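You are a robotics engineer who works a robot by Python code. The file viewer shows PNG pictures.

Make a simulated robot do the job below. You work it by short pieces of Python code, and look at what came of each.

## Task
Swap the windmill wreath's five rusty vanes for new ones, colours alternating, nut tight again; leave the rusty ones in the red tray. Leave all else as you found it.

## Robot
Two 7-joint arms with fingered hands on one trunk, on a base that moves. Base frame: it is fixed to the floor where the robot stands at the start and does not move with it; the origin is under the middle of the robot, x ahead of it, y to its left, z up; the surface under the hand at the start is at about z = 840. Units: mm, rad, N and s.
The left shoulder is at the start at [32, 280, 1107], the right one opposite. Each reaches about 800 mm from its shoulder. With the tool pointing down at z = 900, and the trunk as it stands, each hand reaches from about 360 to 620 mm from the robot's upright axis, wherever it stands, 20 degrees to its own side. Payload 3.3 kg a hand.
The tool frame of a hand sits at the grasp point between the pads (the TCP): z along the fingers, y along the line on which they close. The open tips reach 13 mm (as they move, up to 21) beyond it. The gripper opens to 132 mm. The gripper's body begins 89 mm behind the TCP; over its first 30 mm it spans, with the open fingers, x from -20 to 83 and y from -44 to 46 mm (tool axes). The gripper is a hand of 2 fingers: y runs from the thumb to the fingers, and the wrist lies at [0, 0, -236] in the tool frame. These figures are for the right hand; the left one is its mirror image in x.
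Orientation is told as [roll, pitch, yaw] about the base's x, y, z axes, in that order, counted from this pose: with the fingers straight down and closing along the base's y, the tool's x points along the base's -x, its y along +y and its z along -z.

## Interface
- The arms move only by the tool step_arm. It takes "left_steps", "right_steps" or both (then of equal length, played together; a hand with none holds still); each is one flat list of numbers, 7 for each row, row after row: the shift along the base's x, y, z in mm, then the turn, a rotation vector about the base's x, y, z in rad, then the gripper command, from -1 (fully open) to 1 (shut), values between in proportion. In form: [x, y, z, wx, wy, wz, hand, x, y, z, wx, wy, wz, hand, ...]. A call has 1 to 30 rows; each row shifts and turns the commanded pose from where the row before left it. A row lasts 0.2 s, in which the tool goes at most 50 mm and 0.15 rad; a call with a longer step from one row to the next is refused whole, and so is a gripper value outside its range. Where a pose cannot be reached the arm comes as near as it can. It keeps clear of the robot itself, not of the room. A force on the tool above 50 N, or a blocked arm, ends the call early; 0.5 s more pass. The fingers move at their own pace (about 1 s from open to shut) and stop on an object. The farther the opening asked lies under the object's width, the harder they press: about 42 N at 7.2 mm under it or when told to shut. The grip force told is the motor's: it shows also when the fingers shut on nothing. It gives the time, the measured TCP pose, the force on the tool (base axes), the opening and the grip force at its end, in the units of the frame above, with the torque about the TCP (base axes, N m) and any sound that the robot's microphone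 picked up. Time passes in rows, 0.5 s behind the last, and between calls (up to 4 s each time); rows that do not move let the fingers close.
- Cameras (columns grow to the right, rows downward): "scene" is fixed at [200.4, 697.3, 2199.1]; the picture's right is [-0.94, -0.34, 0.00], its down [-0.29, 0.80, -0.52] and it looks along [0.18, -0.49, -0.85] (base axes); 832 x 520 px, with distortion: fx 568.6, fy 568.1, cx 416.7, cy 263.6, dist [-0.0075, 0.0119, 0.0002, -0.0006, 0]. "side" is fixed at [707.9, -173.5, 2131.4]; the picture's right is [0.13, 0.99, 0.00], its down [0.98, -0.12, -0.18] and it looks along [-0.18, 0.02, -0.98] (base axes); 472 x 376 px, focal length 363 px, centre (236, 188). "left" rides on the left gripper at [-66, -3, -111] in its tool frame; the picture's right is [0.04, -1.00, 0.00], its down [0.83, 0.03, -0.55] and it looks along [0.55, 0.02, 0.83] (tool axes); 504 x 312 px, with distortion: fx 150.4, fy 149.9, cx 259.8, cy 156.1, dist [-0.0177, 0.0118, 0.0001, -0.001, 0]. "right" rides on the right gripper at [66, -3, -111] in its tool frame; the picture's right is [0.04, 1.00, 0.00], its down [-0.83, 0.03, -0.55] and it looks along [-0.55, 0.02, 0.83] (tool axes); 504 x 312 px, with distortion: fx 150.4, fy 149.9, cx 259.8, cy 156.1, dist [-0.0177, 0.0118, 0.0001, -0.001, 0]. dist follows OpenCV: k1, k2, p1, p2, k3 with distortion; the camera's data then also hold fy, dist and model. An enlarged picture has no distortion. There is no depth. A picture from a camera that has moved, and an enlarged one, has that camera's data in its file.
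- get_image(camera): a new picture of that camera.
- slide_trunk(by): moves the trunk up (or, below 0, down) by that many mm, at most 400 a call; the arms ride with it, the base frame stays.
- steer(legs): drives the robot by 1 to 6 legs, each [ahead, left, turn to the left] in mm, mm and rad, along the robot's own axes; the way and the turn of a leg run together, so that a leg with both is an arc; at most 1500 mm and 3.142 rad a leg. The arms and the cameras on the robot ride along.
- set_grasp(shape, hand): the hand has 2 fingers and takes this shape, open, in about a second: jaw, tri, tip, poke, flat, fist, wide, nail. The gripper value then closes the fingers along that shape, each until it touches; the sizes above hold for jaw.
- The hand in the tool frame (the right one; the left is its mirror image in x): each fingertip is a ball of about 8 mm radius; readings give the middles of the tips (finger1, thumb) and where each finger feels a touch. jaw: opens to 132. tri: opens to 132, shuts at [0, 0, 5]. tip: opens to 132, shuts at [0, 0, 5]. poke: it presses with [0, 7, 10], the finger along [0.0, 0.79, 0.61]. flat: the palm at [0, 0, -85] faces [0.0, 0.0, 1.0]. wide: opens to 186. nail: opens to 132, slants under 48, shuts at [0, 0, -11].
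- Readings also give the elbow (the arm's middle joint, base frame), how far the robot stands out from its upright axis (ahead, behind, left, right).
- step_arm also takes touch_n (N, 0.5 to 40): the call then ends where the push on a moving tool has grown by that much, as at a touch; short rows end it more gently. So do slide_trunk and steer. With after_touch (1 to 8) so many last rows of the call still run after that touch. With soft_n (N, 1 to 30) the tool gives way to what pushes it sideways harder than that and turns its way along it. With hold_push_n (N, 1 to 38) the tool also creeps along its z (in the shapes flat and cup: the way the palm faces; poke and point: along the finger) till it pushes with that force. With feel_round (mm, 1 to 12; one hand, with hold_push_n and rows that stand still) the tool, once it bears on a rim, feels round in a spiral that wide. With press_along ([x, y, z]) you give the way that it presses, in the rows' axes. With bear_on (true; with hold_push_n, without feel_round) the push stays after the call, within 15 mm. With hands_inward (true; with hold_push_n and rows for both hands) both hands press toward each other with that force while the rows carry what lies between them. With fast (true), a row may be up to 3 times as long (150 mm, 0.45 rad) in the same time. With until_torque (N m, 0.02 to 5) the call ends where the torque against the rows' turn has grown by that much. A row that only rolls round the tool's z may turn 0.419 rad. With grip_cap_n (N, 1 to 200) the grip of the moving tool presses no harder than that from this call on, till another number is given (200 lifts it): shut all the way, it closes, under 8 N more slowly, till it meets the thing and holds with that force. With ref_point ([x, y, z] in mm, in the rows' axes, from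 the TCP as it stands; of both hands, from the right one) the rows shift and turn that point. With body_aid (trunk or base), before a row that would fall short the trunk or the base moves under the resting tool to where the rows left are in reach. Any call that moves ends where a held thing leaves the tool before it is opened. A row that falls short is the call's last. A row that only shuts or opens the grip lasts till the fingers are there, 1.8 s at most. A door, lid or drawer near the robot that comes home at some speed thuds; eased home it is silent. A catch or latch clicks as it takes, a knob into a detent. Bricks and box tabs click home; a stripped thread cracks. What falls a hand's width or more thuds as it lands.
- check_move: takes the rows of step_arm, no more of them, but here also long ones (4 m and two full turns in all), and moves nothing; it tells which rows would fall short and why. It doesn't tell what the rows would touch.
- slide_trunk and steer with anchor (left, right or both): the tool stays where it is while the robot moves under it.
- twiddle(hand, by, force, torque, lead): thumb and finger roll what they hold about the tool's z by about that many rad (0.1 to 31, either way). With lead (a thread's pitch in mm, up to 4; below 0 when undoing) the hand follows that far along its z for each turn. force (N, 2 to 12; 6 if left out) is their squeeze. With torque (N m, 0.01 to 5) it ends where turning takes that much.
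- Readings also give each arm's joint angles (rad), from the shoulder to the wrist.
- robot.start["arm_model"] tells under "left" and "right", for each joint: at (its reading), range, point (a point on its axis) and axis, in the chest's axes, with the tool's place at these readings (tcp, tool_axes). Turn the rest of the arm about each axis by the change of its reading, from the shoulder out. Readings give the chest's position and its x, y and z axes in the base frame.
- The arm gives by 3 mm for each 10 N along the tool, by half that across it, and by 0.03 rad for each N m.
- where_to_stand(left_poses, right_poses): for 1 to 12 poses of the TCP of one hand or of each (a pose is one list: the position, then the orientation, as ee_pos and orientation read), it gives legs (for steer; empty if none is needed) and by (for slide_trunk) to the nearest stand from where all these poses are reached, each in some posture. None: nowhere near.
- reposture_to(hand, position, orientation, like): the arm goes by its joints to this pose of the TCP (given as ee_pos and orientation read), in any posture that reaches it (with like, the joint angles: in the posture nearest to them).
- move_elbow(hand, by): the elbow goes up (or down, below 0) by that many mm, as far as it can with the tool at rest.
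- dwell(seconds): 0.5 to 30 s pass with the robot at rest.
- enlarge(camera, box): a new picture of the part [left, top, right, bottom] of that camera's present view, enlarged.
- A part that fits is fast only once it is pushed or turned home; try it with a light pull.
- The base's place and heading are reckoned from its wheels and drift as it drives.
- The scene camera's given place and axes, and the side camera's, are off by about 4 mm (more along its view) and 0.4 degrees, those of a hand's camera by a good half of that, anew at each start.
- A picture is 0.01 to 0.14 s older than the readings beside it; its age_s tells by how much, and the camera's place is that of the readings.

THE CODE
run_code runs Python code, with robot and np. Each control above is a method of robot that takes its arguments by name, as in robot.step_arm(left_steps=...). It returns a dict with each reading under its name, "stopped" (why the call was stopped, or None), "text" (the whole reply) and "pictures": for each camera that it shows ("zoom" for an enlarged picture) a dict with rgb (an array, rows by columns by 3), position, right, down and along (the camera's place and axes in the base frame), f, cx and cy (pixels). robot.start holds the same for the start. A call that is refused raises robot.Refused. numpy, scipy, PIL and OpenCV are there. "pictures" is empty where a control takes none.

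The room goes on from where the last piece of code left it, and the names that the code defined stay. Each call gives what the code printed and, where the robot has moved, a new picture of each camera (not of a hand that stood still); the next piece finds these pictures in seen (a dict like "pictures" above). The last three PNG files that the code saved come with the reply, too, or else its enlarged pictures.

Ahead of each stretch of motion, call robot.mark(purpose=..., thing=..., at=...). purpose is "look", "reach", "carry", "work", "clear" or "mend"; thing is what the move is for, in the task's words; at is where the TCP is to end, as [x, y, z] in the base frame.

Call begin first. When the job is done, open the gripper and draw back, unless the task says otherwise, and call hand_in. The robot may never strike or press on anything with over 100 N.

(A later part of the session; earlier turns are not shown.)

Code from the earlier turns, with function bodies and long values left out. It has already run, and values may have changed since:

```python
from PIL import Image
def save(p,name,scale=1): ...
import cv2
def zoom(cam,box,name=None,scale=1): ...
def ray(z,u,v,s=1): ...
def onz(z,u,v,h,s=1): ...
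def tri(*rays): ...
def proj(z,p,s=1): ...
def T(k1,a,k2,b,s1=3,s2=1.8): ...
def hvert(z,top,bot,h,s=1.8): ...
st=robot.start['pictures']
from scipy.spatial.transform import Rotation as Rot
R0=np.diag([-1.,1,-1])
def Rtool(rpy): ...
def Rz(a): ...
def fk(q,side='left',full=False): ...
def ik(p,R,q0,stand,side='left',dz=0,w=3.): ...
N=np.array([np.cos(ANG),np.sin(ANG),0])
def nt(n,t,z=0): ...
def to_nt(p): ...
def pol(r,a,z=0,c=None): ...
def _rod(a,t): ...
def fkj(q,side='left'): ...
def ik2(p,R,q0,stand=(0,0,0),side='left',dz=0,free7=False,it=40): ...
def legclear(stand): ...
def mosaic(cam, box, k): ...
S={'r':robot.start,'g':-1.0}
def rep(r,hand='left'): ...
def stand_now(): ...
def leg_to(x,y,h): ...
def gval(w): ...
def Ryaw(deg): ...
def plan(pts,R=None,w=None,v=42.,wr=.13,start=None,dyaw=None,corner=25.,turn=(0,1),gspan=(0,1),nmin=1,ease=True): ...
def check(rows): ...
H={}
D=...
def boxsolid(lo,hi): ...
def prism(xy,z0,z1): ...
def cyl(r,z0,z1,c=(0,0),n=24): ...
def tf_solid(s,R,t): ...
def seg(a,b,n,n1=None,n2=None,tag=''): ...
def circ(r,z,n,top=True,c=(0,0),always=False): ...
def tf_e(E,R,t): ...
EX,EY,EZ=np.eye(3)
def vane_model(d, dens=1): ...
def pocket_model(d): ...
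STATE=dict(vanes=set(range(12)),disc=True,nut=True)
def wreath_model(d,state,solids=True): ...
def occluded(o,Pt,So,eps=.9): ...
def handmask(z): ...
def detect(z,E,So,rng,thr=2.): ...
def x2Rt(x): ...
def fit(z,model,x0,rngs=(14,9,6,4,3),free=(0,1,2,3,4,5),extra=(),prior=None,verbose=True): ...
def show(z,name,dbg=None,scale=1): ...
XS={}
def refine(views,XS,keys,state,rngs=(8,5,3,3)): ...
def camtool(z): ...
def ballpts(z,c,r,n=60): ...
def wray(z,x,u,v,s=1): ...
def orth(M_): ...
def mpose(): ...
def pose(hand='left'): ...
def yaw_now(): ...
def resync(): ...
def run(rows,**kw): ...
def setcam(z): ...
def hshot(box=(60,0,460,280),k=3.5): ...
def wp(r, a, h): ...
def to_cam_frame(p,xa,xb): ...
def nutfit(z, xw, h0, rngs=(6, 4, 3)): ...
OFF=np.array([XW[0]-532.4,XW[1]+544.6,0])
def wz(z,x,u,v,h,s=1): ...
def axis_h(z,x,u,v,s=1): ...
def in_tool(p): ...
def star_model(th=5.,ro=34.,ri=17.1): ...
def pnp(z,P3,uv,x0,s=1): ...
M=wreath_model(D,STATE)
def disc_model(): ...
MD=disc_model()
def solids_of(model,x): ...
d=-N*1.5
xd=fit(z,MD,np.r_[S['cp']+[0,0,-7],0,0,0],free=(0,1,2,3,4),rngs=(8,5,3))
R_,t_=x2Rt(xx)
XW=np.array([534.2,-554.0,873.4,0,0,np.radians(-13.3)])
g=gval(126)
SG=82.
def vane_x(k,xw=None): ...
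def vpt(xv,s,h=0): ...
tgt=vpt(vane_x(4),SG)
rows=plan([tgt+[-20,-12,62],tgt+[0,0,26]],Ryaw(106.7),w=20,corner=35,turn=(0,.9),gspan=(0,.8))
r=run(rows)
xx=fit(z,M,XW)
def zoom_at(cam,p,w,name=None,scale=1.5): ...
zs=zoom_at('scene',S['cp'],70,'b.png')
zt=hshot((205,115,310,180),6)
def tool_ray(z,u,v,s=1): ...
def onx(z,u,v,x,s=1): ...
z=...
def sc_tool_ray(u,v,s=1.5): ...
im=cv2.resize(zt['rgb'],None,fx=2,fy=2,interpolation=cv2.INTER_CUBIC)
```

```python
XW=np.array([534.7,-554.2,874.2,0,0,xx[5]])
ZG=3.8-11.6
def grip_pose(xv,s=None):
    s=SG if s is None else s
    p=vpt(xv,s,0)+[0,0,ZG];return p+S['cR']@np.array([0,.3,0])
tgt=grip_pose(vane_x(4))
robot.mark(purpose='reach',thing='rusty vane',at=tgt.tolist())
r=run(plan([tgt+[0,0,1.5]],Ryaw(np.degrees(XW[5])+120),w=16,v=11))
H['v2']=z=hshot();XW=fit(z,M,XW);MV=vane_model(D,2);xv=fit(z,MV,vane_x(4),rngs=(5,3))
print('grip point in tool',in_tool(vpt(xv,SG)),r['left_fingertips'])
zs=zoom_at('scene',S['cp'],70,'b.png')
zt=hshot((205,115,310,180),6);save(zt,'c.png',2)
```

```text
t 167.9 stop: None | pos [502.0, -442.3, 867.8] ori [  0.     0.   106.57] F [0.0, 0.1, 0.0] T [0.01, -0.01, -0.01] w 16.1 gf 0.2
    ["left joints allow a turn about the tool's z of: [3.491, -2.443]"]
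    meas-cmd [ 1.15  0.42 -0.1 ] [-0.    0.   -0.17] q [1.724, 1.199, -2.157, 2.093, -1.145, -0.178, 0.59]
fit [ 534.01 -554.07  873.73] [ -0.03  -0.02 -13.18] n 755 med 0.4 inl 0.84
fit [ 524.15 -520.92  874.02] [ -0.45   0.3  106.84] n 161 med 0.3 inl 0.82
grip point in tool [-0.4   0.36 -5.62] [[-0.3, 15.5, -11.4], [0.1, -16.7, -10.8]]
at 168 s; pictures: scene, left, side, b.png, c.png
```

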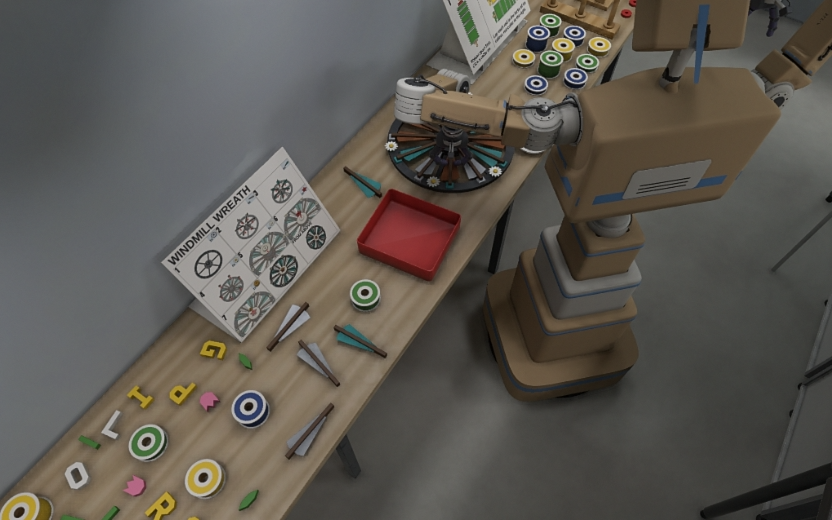

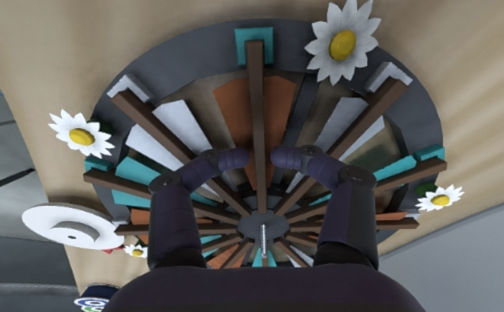

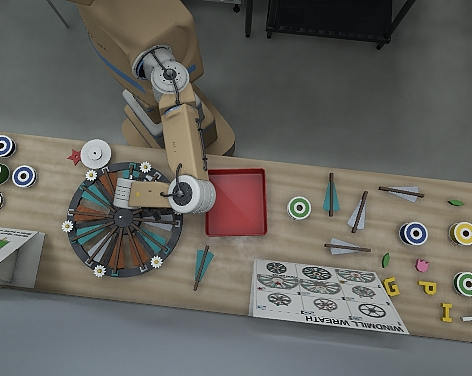

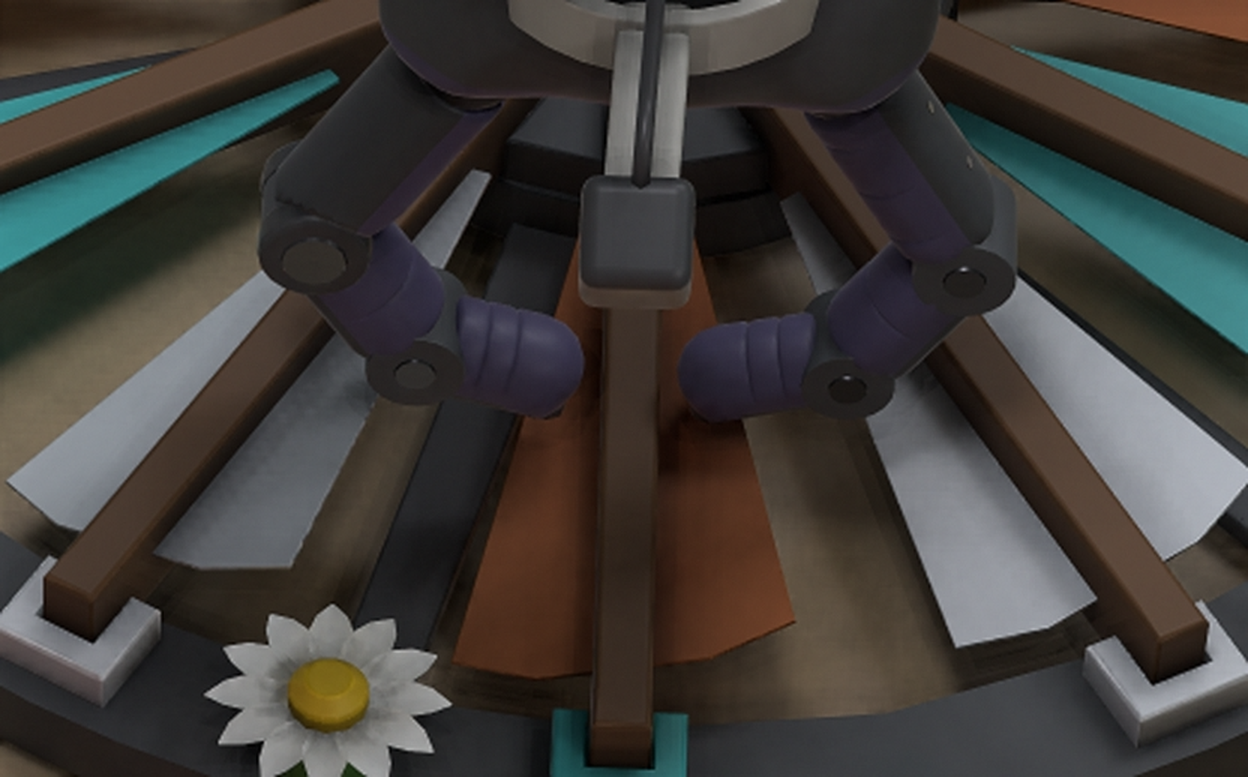

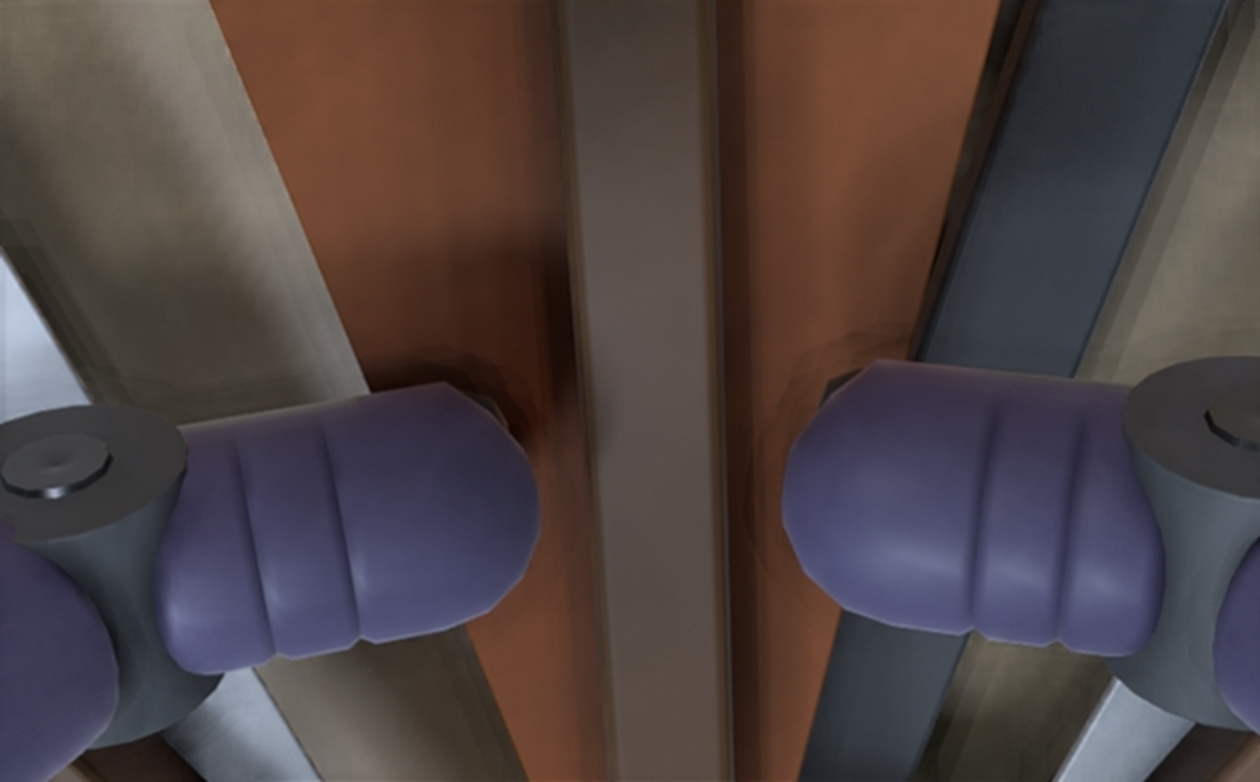

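```python
d=S['cR']@np.array([0,.7,2.1])
r=run([list(d)+[0,0,0,S['g']],[0,0,0,0,0,0,1]],grip_cap_n=5)
H['v3']=z=hshot();xv=fit(z,MV,xv,rngs=(8,5,3))
def vrep(xv):
    R,t=x2Rt(xv);Rt=(S['cR']@R0).T@R   # vane axes in the hand's upright frame
    e=Rot.from_matrix(Rt).as_euler('xyz',degrees=True);print('grip point in tool',in_tool(vpt(xv,SG)),'roll,pitch,yaw vs hand',e)
vrep(xv);print(r['left_fingertips'])
zs=zoom_at('scene',S['cp'],70,'b.png')
zt=hshot((205,115,310,180),6);save(zt,'c.png',2)
```

```text
t 169.7 stop: None | pos [499.6, -443.0, 866.7] ori [ -0.11   0.   106.57] F [1.1, 1.5, 1.3] T [-0.03, -0.02, 0.0] w 5.4 gf 4.8
    ['left_touch: [[-0.1, 4.2, -4.4], [0.0, -6.2, -5.2]]', "left joints allow a turn about the tool's z of: [3.665, -2.269]"]
    meas-cmd [-0.58 -0.07  0.9 ] [ 0.03 -0.11 -0.17] q [1.716, 1.194, -2.157, 2.094, -1.14, -0.185, 0.597]
fit [ 524.69 -521.86  873.91] [ -0.45   0.25 106.77] n 148 med 0.3 inl 0.82
grip point in tool [ 0.65 -0.7  -7.6 ] roll,pitch,yaw vs hand [0.37 0.36 0.02]
[[-0.2, 9.8, -11.3], [0.4, -11.4, -11.5]]
at 170 s; pictures: scene, left, side, b.png, c.png
```

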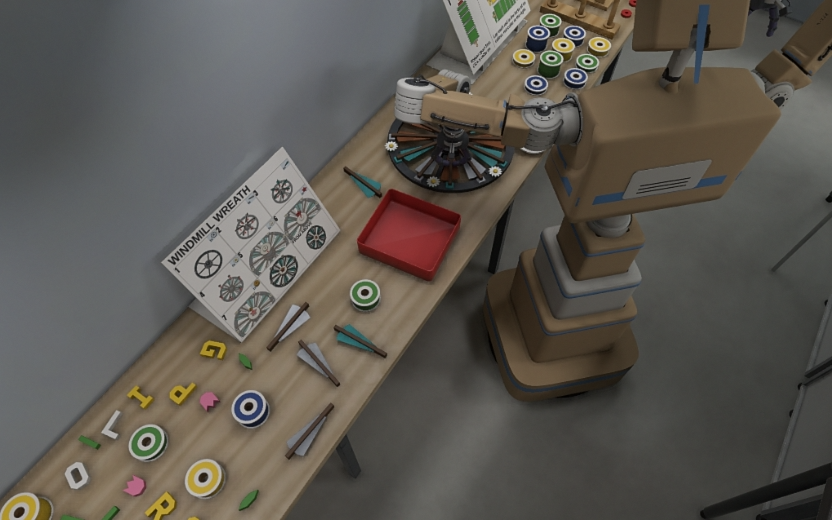

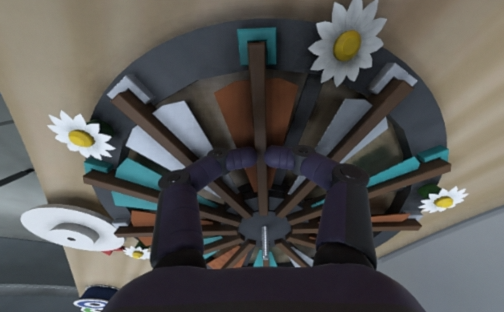

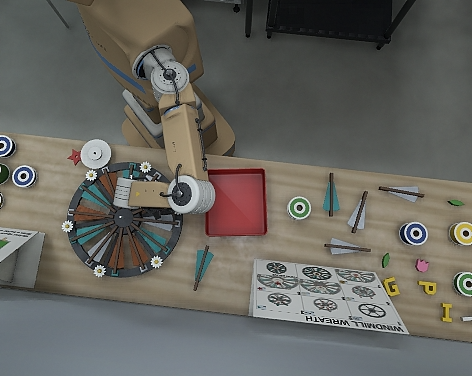

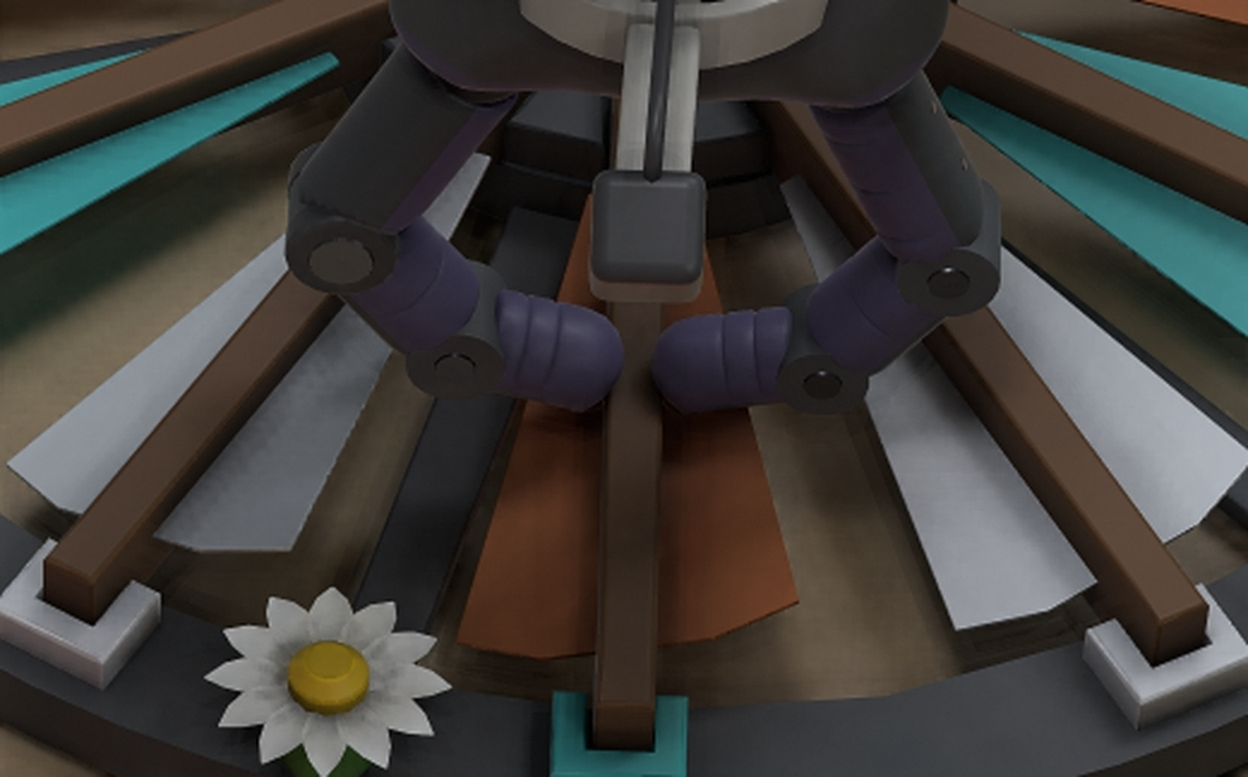

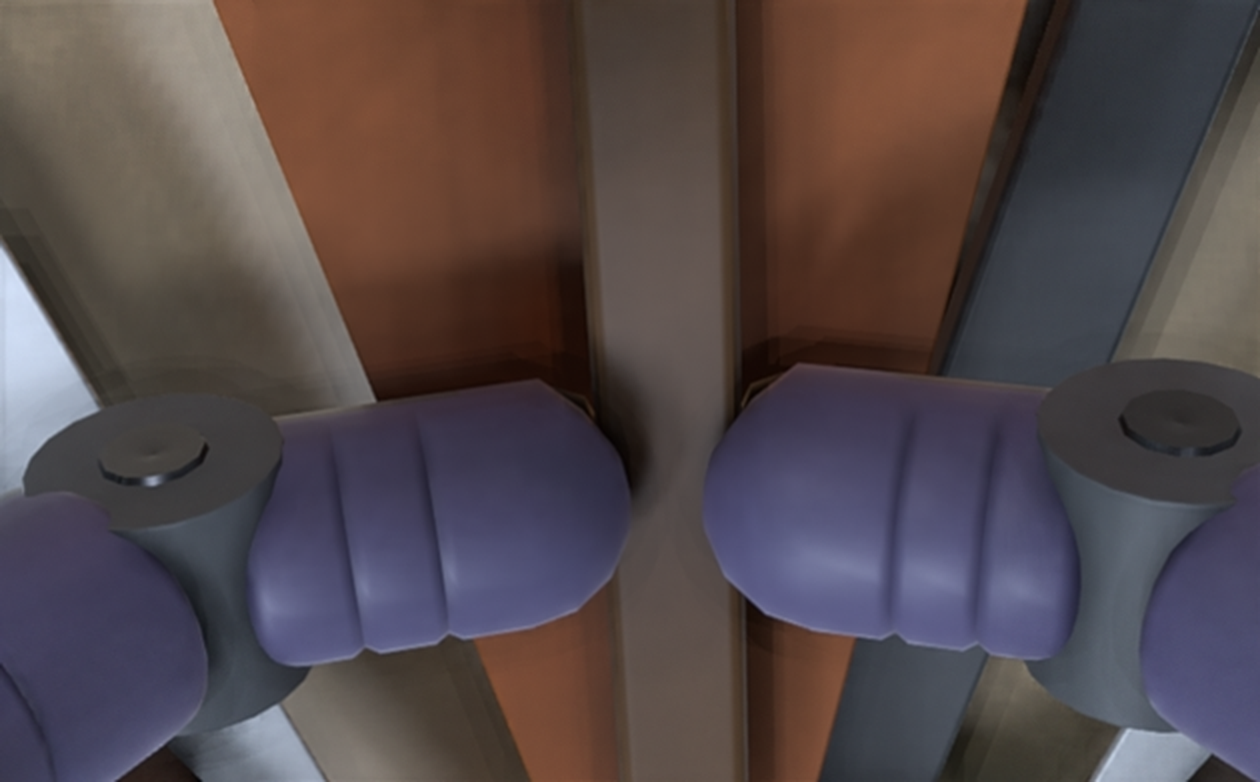

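```python
TRAY=np.array([528.,-151.,0])+OFF
robot.mark(purpose='carry',thing='rusty vane',at=(TRAY+[0,-60,855]).tolist())
def held_x():  # vane pose from the stored pose in the hand
    R=S['cR']@S['vR'];t=S['cp']+S['cR']@S['vt'];return Rt2x(R,t)
def Rt2x(R,t):
    zz=R[:,2];ax=np.cross(EZ,zz);s=np.linalg.norm(ax);rv=ax/max(s,1e-12)*np.arctan2(s,zz[2]);Y=Rot.from_rotvec(rv).as_matrix().T@R
    return np.r_[t,rv[:2],np.arctan2(Y[1,0],Y[0,0])]
def store(xv): R,t=x2Rt(xv);S['vR']=S['cR'].T@R;S['vt']=in_tool(t)
store(xv)
r=run([[0,0,3,0,0,0,1],[0,0,5,0,0,0,1],[0,0,6,0,0,0,1],[0,0,6,0,0,0,1]],touch_n=4)
H['v4']=z=hshot();xv=fit(z,MV,held_x(),rngs=(14,8,5,3));vrep(xv);show(z,'a.png')
zs=zoom_at('scene',S['cp']-[0,0,10],100,'b.png')
```

```text
t 171.0 stop: None | pos [498.2, -442.8, 886.6] ori [  0.     0.06 106.57] F [-0.5, 0.6, 0.3] T [-0.01, 0.01, 0.02] w 4.8 gf 4.8
    ['left_touch: [[-0.3, 3.6, -3.6], [0.9, -6.1, -3.6]]', "left joints allow a turn about the tool's z of: [3.665, -2.269]"]
    meas-cmd [-1.98  0.13  0.8 ] [-0.05 -0.02 -0.17] q [1.77, 1.215, -2.129, 2.14, -1.208, -0.15, 0.63]
fit [ 524.86 -521.87  891.42] [  1.28  -1.42 106.8 ] n 165 med 0.31 inl 0.81
grip point in tool [ 0.71 -0.79 -6.78] roll,pitch,yaw vs hand [-1.73 -0.81  0.07]
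at 171 s; pictures: scene, left, side, a.png, b.png
```

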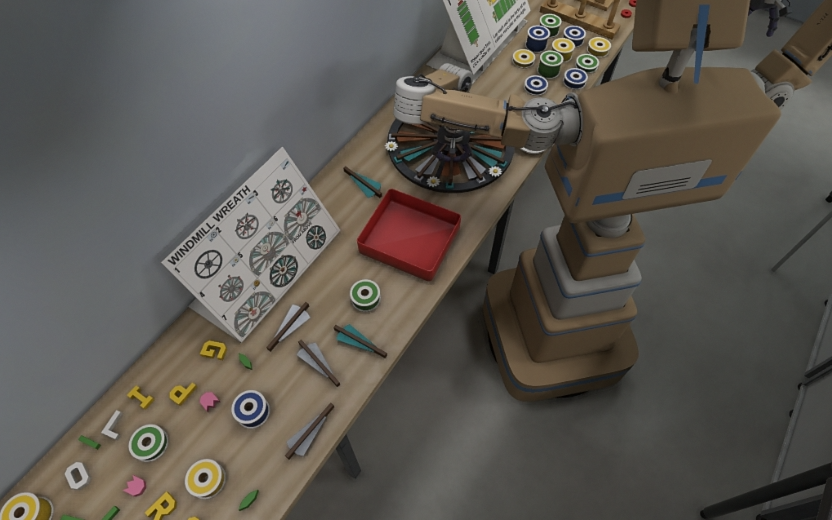

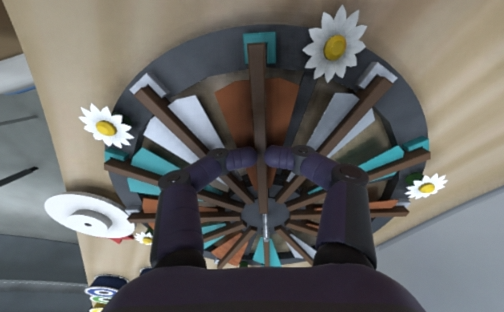

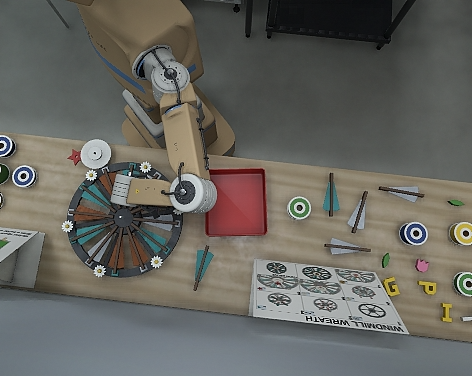

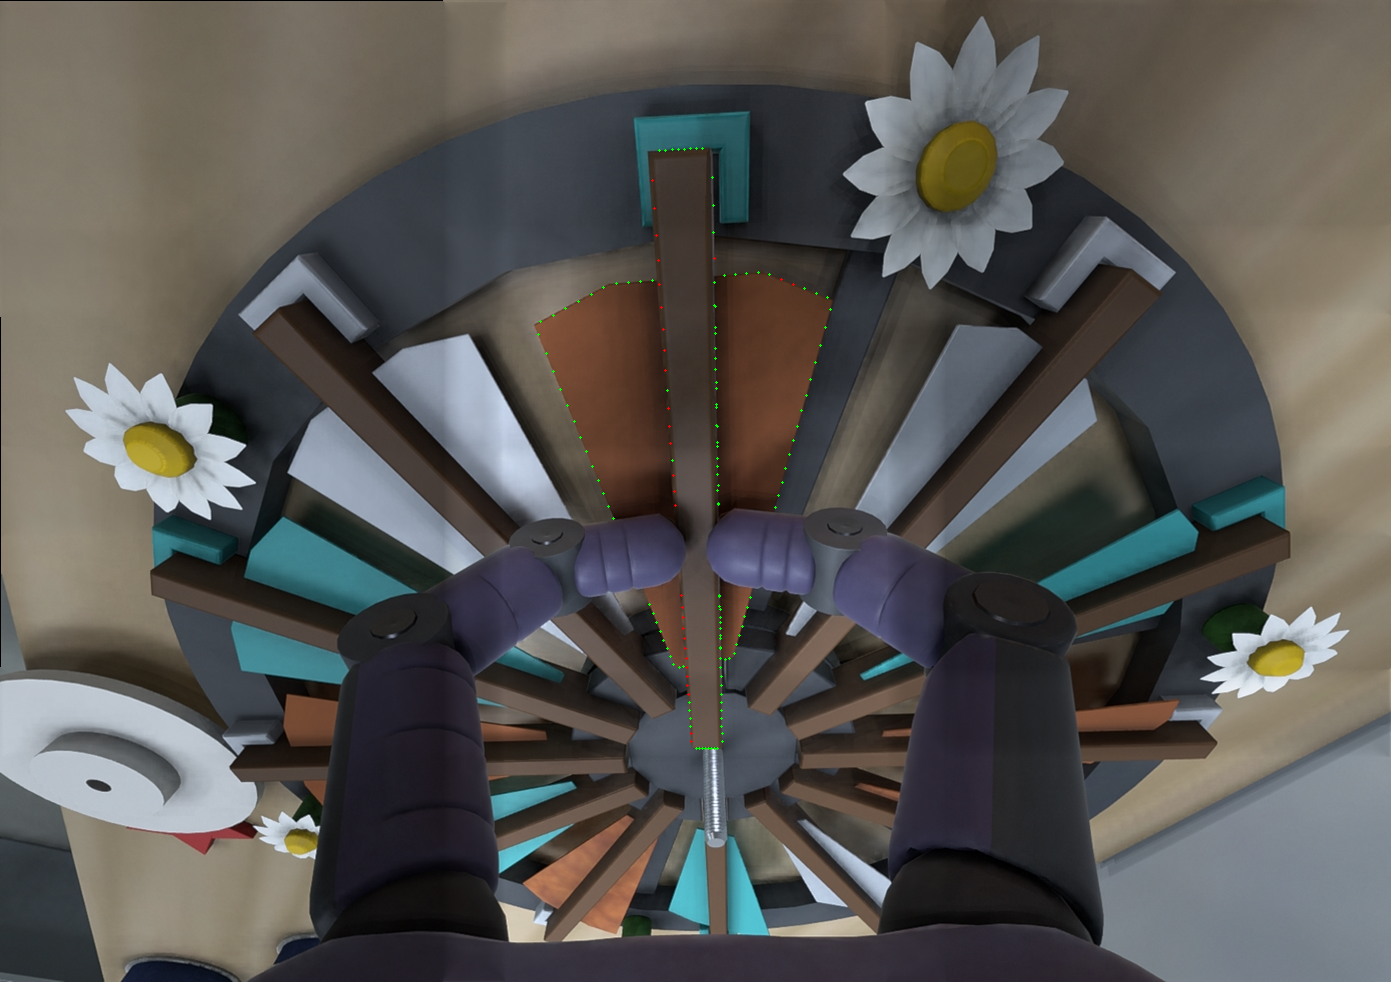

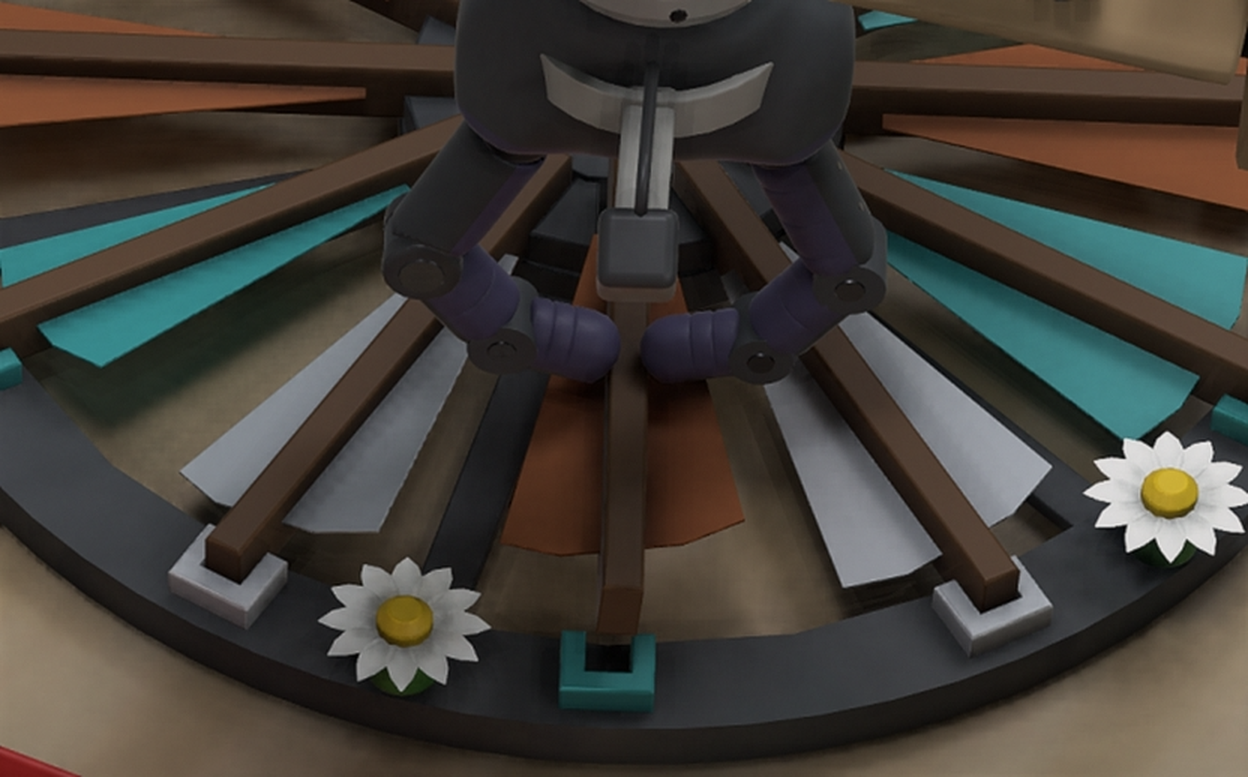

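```python
store(xv);STATE['vanes']=set(range(12))-{4};M=wreath_model(D,STATE)
print('knuckles',onx(H['v4'],393,621,-10),onx(H['v4'],1010,600,-11))
zt1=zoom('scene',[345,180,505,280],'a.png',1.5);zt2=zoom('side',[185,158,295,246],'b.png',2.5)
```

```text
knuckles [-10.    50.16 -45.42] [-11.   -51.   -46.12]
at 171 s; pictures: a.png, b.png
```

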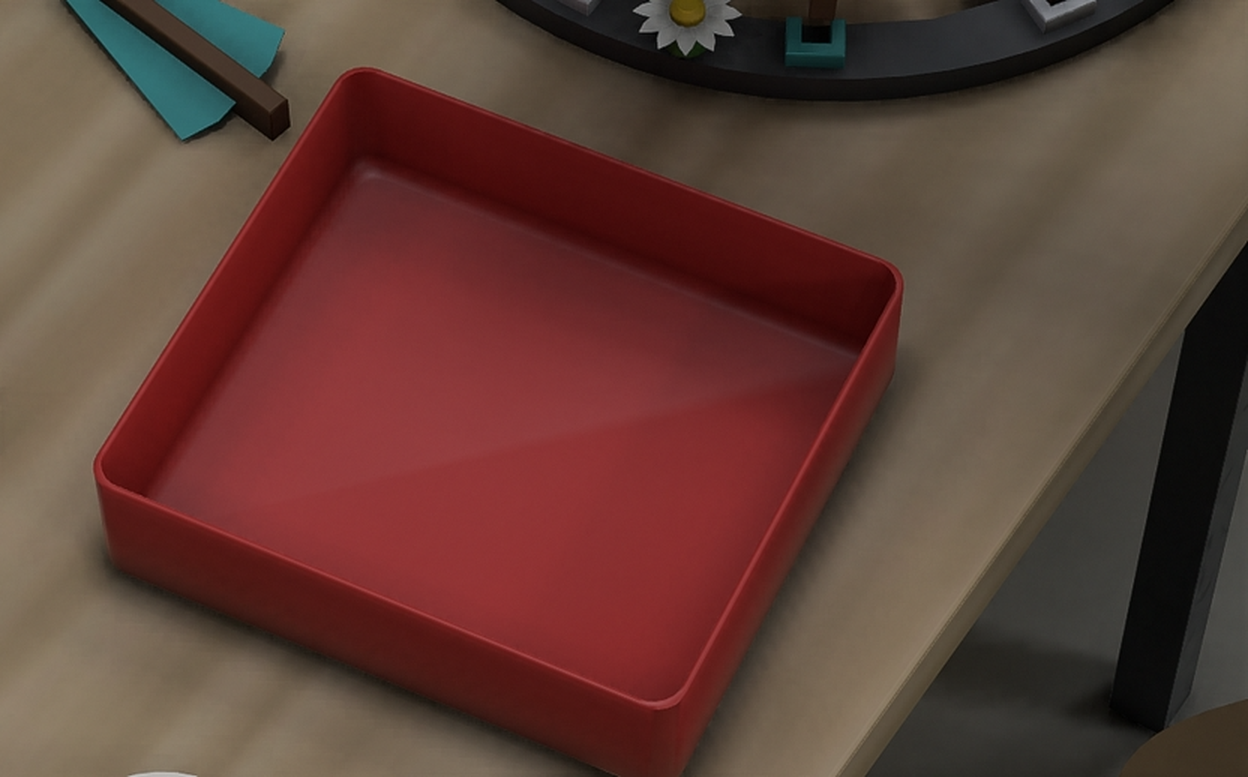

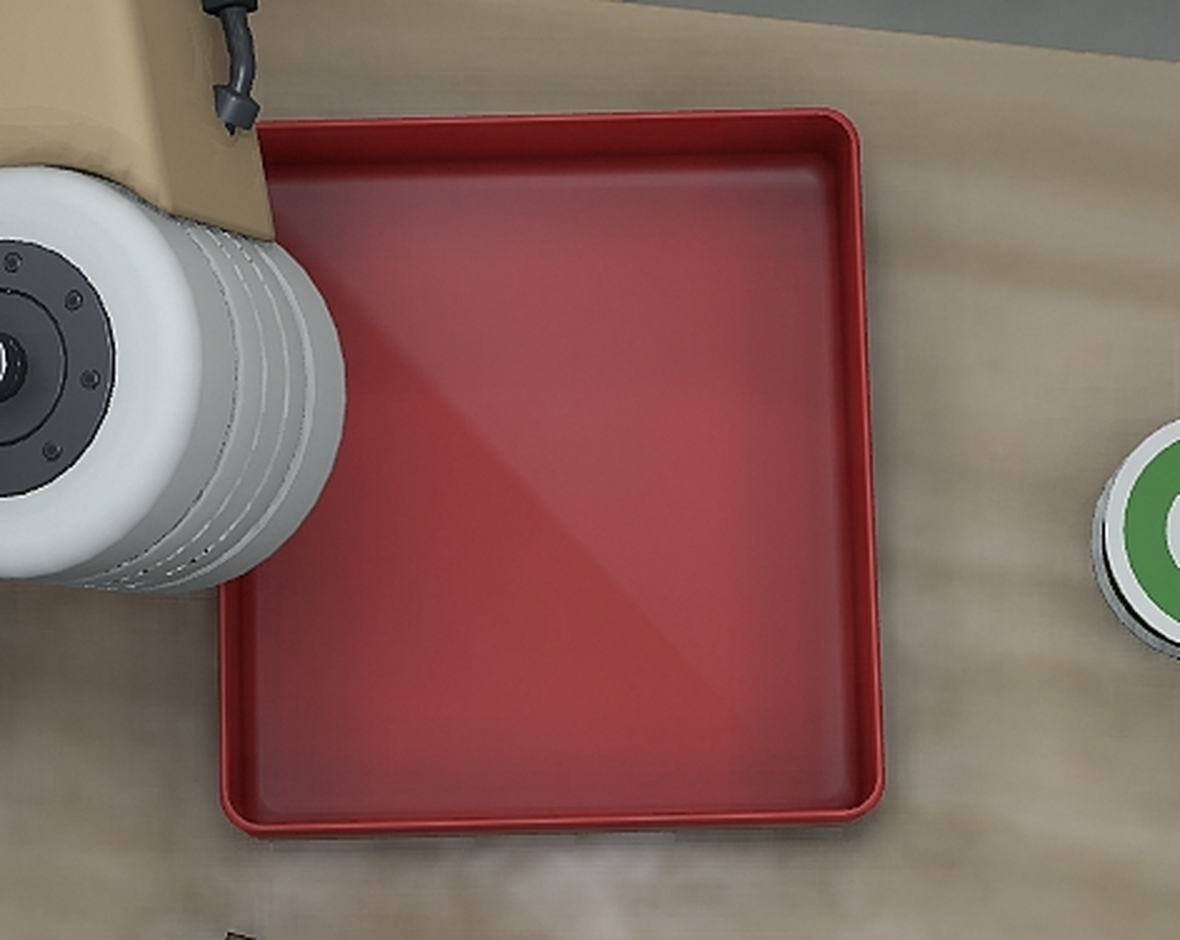

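```python
def w2c(p,xw=None):
    R,t=x2Rt(np.r_[(XW if xw is None else xw)[:3],0,0,(XW if xw is None else xw)[5]]);return R@np.asarray(p)+t
cs=[]
for a,b in [((846,122),(672,702)),((872,808),(101,474)),((234,824),(353,72))]:
    p,e=tri(wray(zt2,XS['side'],*a,2.5),wray(zt1,XS['scene'],*b,1.5));print(p,w2c(p),e);cs.append(p)
p=wz(zt1,XS['scene'],893,270,np.mean(cs,0)[2],1.5);print(p,w2c(p));cs.append(p)
cs=np.array(cs);TRW=cs.mean(0);e1=(cs[1]-cs[0]+cs[2]-cs[3])/2;e2=(cs[0]-cs[3]+cs[1]-cs[2])/2
TRA=np.arctan2(e1[1],e1[0]);print('centre',TRW,w2c(TRW),'size',np.linalg.norm(e1),np.linalg.norm(e2),'angle',np.degrees(TRA+XW[5]))
def tray_p(a,b,h,xw=None):  # along the tray's long and short side, height over the table
    return w2c(np.r_[TRW[:2],-32+h]+Rz(TRA)@[a,b,0],xw)
for b in (-25,25):
  for y in (174.6,84.6):
    p=tray_p(0,b,3+17-7);rows=plan([S['cp']+[0,0,45],p*[1,1,0]+[0,0,935],p],Ryaw(y));print(p,y);check(rows)
```

```text
[-217.15  465.82   26.81] [428.83 -50.99 900.54] [1.3315385897175616, 1.3315385897176821]
[  2.45 494.75  24.61] [649.24 -72.91 898.34] [1.1215980623422064, 1.1215980623421584]
[ 29.52 296.2   24.  ] [ 630.31 -272.41  897.73] [0.0993211708893724, 0.09932117088931723]
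[-187.47  265.98   25.14] [ 412.14 -252.34  898.87]
centre [-93.16 380.69  25.14] [ 530.13 -162.16  898.87] size 220.29757466341806 201.21140012267423 angle -5.468452617105572
[ 527.75 -187.05  854.73] 174.6
check 11 left hand would fall short: row 4, 5, 6, 7, 8 (row 4: joint 5 at its end (1 is at the shoulder); short by 17.0 mm and 0.052 rad; another posture of the arm reaches the last pose; with body_aid the robot looks for a place from which the rows are in reach)
left fingertips at the last pose, as now bent (base frame): [[525.0, -197.0, 866.0], [527.0, -176.0, 866.0]]
[ 527.75 -187.05  854.73] 84.6
check 11 left hand would fall short: row 4, 5, 6, 7, 8 (row 4: joint 3, 5 at its end (1 is at the shoulder); short by 16.0 mm and 0.017 rad; another posture of the arm reaches the last pose; with body_aid the robot looks for a place from which the rows are in reach)
left fingertips at the last pose, as now bent (base frame): [[516.0, -186.0, 866.0], [537.0, -188.0, 866.0]]
[ 532.51 -137.28  854.73] 174.6
check 12 left hand would fall short: row 4, 5, 6, 7, 8, 9 (row 4: joint 3, 5 at its end (1 is at the shoulder); short by 19.0 mm and 0.052 rad; another posture of the arm reaches the last pose; with body_aid the robot looks for a place from which the rows are in reach)
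left fingertips at the last pose, as now bent (base frame): [[530.0, -148.0, 866.0], [532.0, -127.0, 866.0]]
[ 532.51 -137.28  854.73] 84.6
check 12 left hand would fall short: row 4, 5, 6, 7, 8, 9 (row 4: joint 3, 5 at its end (1 is at the shoulder); short by 19.0 mm and 0.017 rad; another posture of the arm reaches the last pose; with body_aid the robot looks for a place from which the rows are in reach)
left fingertips at the last pose, as now bent (base frame): [[521.0, -137.0, 866.0], [542.0, -139.0, 866.0]]
at 171 s; pictures: scene, side
```

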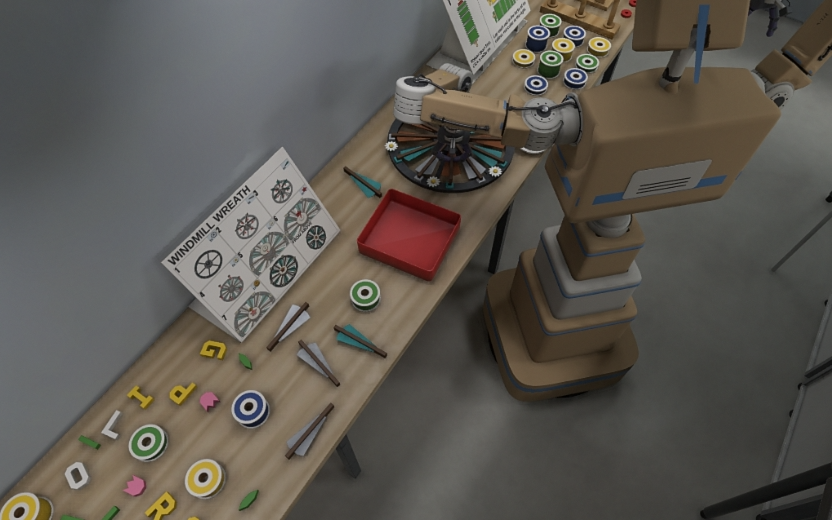

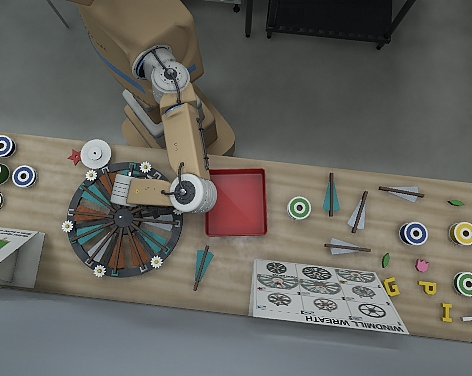

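```python
for a,b,y in ((15,-25,174.6),(45,0,84.6),(25,-25,174.6)):
    p=tray_p(a,b,3+17-7);rows=plan([S['cp']+[15,0,32],[600,-330,922],p*[1,1,0]+[0,0,922],p+[0,0,6]],Ryaw(y),corner=40,turn=(.1,.8));print(p,y);check(rows)
s=stand_now()
for p in ([545,-190,922],[545,-190,860],[575,-165,922],[575,-165,860],[600,-330,922],[735,-305,850]):
    print(p,ik2(p,Ryaw(174),S['r']['left_joint angles'],s,dz=150),ik2(p,Ryaw(174),S['r']['left_joint angles'],s,dz=200)[1:])
```

```text
[ 542.68 -188.48  854.73] 174.6
check 15 every row is in reach
left fingertips at the last pose, as now bent (base frame): [[540.0, -199.0, 872.0], [542.0, -178.0, 872.0]]
[ 574.93 -166.45  854.73] 84.6
check 11 every row is in reach
left fingertips at the last pose, as now bent (base frame): [[563.0, -166.0, 872.0], [584.0, -168.0, 872.0]]
[ 552.63 -189.43  854.73] 174.6
check 15 every row is in reach
left fingertips at the last pose, as now bent (base frame): [[550.0, -200.0, 872.0], [552.0, -179.0, 872.0]]
[545, -190, 922] (array([ 1.  ,  2.15, -1.54,  2.1 , -0.98,  0.04,  0.9 ]), np.float64(0.03986765058667394), np.float64(0.4088981395293221)) (np.float64(0.0005641122347488812), np.float64(0.49855603069168897))
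[545, -190, 860] (array([ 1.33,  2.05, -1.9 ,  1.99, -0.97, -0.1 ,  0.81]), np.float64(0.0005361053549310184), np.float64(0.4986137982692874)) (np.float64(0.007642330755325926), np.float64(0.47529357211684964))
[575, -165, 922] (array([ 1.  ,  2.13, -1.55,  1.93, -0.97,  0.13,  0.77]), np.float64(0.014786764405470047), np.float64(0.4323932515412845)) (np.float64(0.0006130861531957397), np.float64(0.49836150364355136))
[575, -165, 860] (array([ 1.34,  2.03, -1.9 ,  1.81, -0.97, -0.01,  0.68]), np.float64(0.0005830475836111647), np.float64(0.4984222925867511)) (np.float64(0.01627426451566915), np.float64(0.4480713798055631))
[600, -330, 922] (array([ 1.28,  1.65, -1.39,  1.88, -1.41, -0.02,  1.15]), np.float64(0.14663033789977198), np.float64(0.05936589754981769)) (np.float64(0.07468492376965495), np.float64(0.24245511653200302))
[735, -305, 850] (array([ 1.53,  1.26, -2.1 ,  0.86, -1.06,  0.37,  0.63]), np.float64(0.024641423790232254), np.float64(0.41006617890381114)) (np.float64(3.7261404796440692e-06), np.float64(0.49999343161627596))
at 171 s; pictures: scene, side
```

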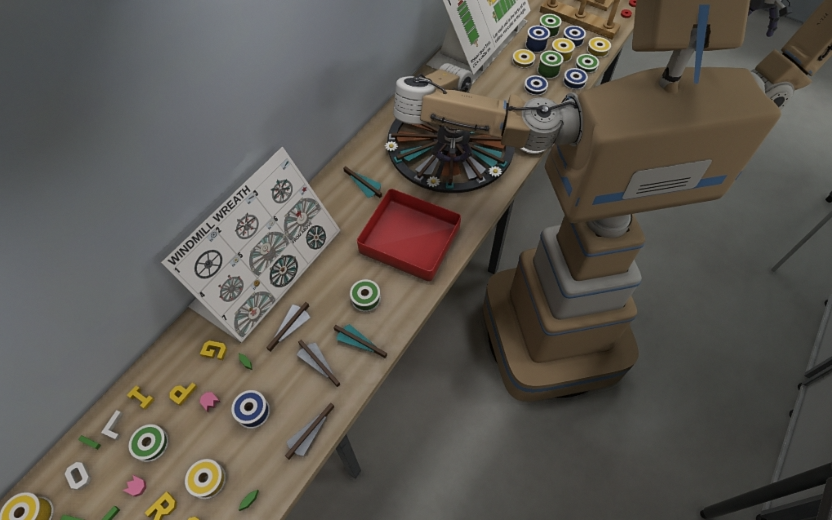

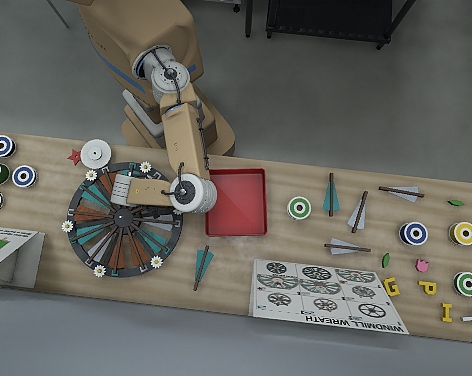

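```python
p=tray_p(10,-24,3+17-7)
robot.mark(purpose='carry',thing='rusty vane',at=p.tolist())
rows=plan([S['cp']+[15,0,34],[600,-330,923],p*[1,1,0]+[0,0,923],p+[0,0,6]],Ryaw(174.6),corner=32,turn=(.1,.72),v=36)
t=check(rows)
if 'every row' in t:
    r=run(rows)
    if not r['stopped']: r=run([[0,0,-2.5,0,0,0,1]]*4,touch_n=1.5)
    z=hshot();xv=fit(z,MV,held_x(),rngs=(14,8,5,3));vrep(xv);show(z,'a.png')
```

```text
check 17 every row is in reach
left fingertips at the last pose, as now bent (base frame): [[535.0, -197.0, 872.0], [537.0, -176.0, 872.0]]
t 175.4 stop: None | pos [537.6, -187.3, 861.3] ori [ -0.23   0.06 174.41] F [-0.1, 0.6, -0.2] T [0.02, 0.0, -0.02] w 3.5 gf 4.4
    ['left_touch: [[-0.5, 4.4, -2.4], [0.4, -5.2, -2.9]]', "left joints allow a turn about the tool's z of: [3.84, -2.094]"]
    meas-cmd [-0.2  -0.29  0.57] [ 0.22 -0.08 -0.19] q [1.192, 2.049, -1.859, 2.042, -0.92, -0.115, 0.866]
t 176.7 stop: stopped in row 4 (left hand): the force on the tool changed by as much as was asked; the commanded pose now lies on the row's line, as far along as the tool got | pos [536.4, -187.5, 857.2] ori [ -0.34   0.06 174.41] F [0.8, 0.2, -0.3] T [0.01, -0.03, -0.02] w 3.7 gf 4.9
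    ['left_touch: [[0.4, 4.9, -4.1], [0.2, -4.9, -2.9]]', "left joints allow a turn about the tool's z of: [3.84, -2.094]", "stopped in row 4 (left hand): the force on the tool changed by as much as was asked; the commanded pose now lies on the row's line, as far along as the tool got"]
fit [ 618.72 -195.53  863.43] [  7.05  -0.98 174.56] n 155 med 0.36 inl 0.88
grip point in tool [ 0.72  0.13 -5.79] roll,pitch,yaw vs hand [-6.76  0.25  0.14]
at 177 s; pictures: scene, left, side, a.png
```

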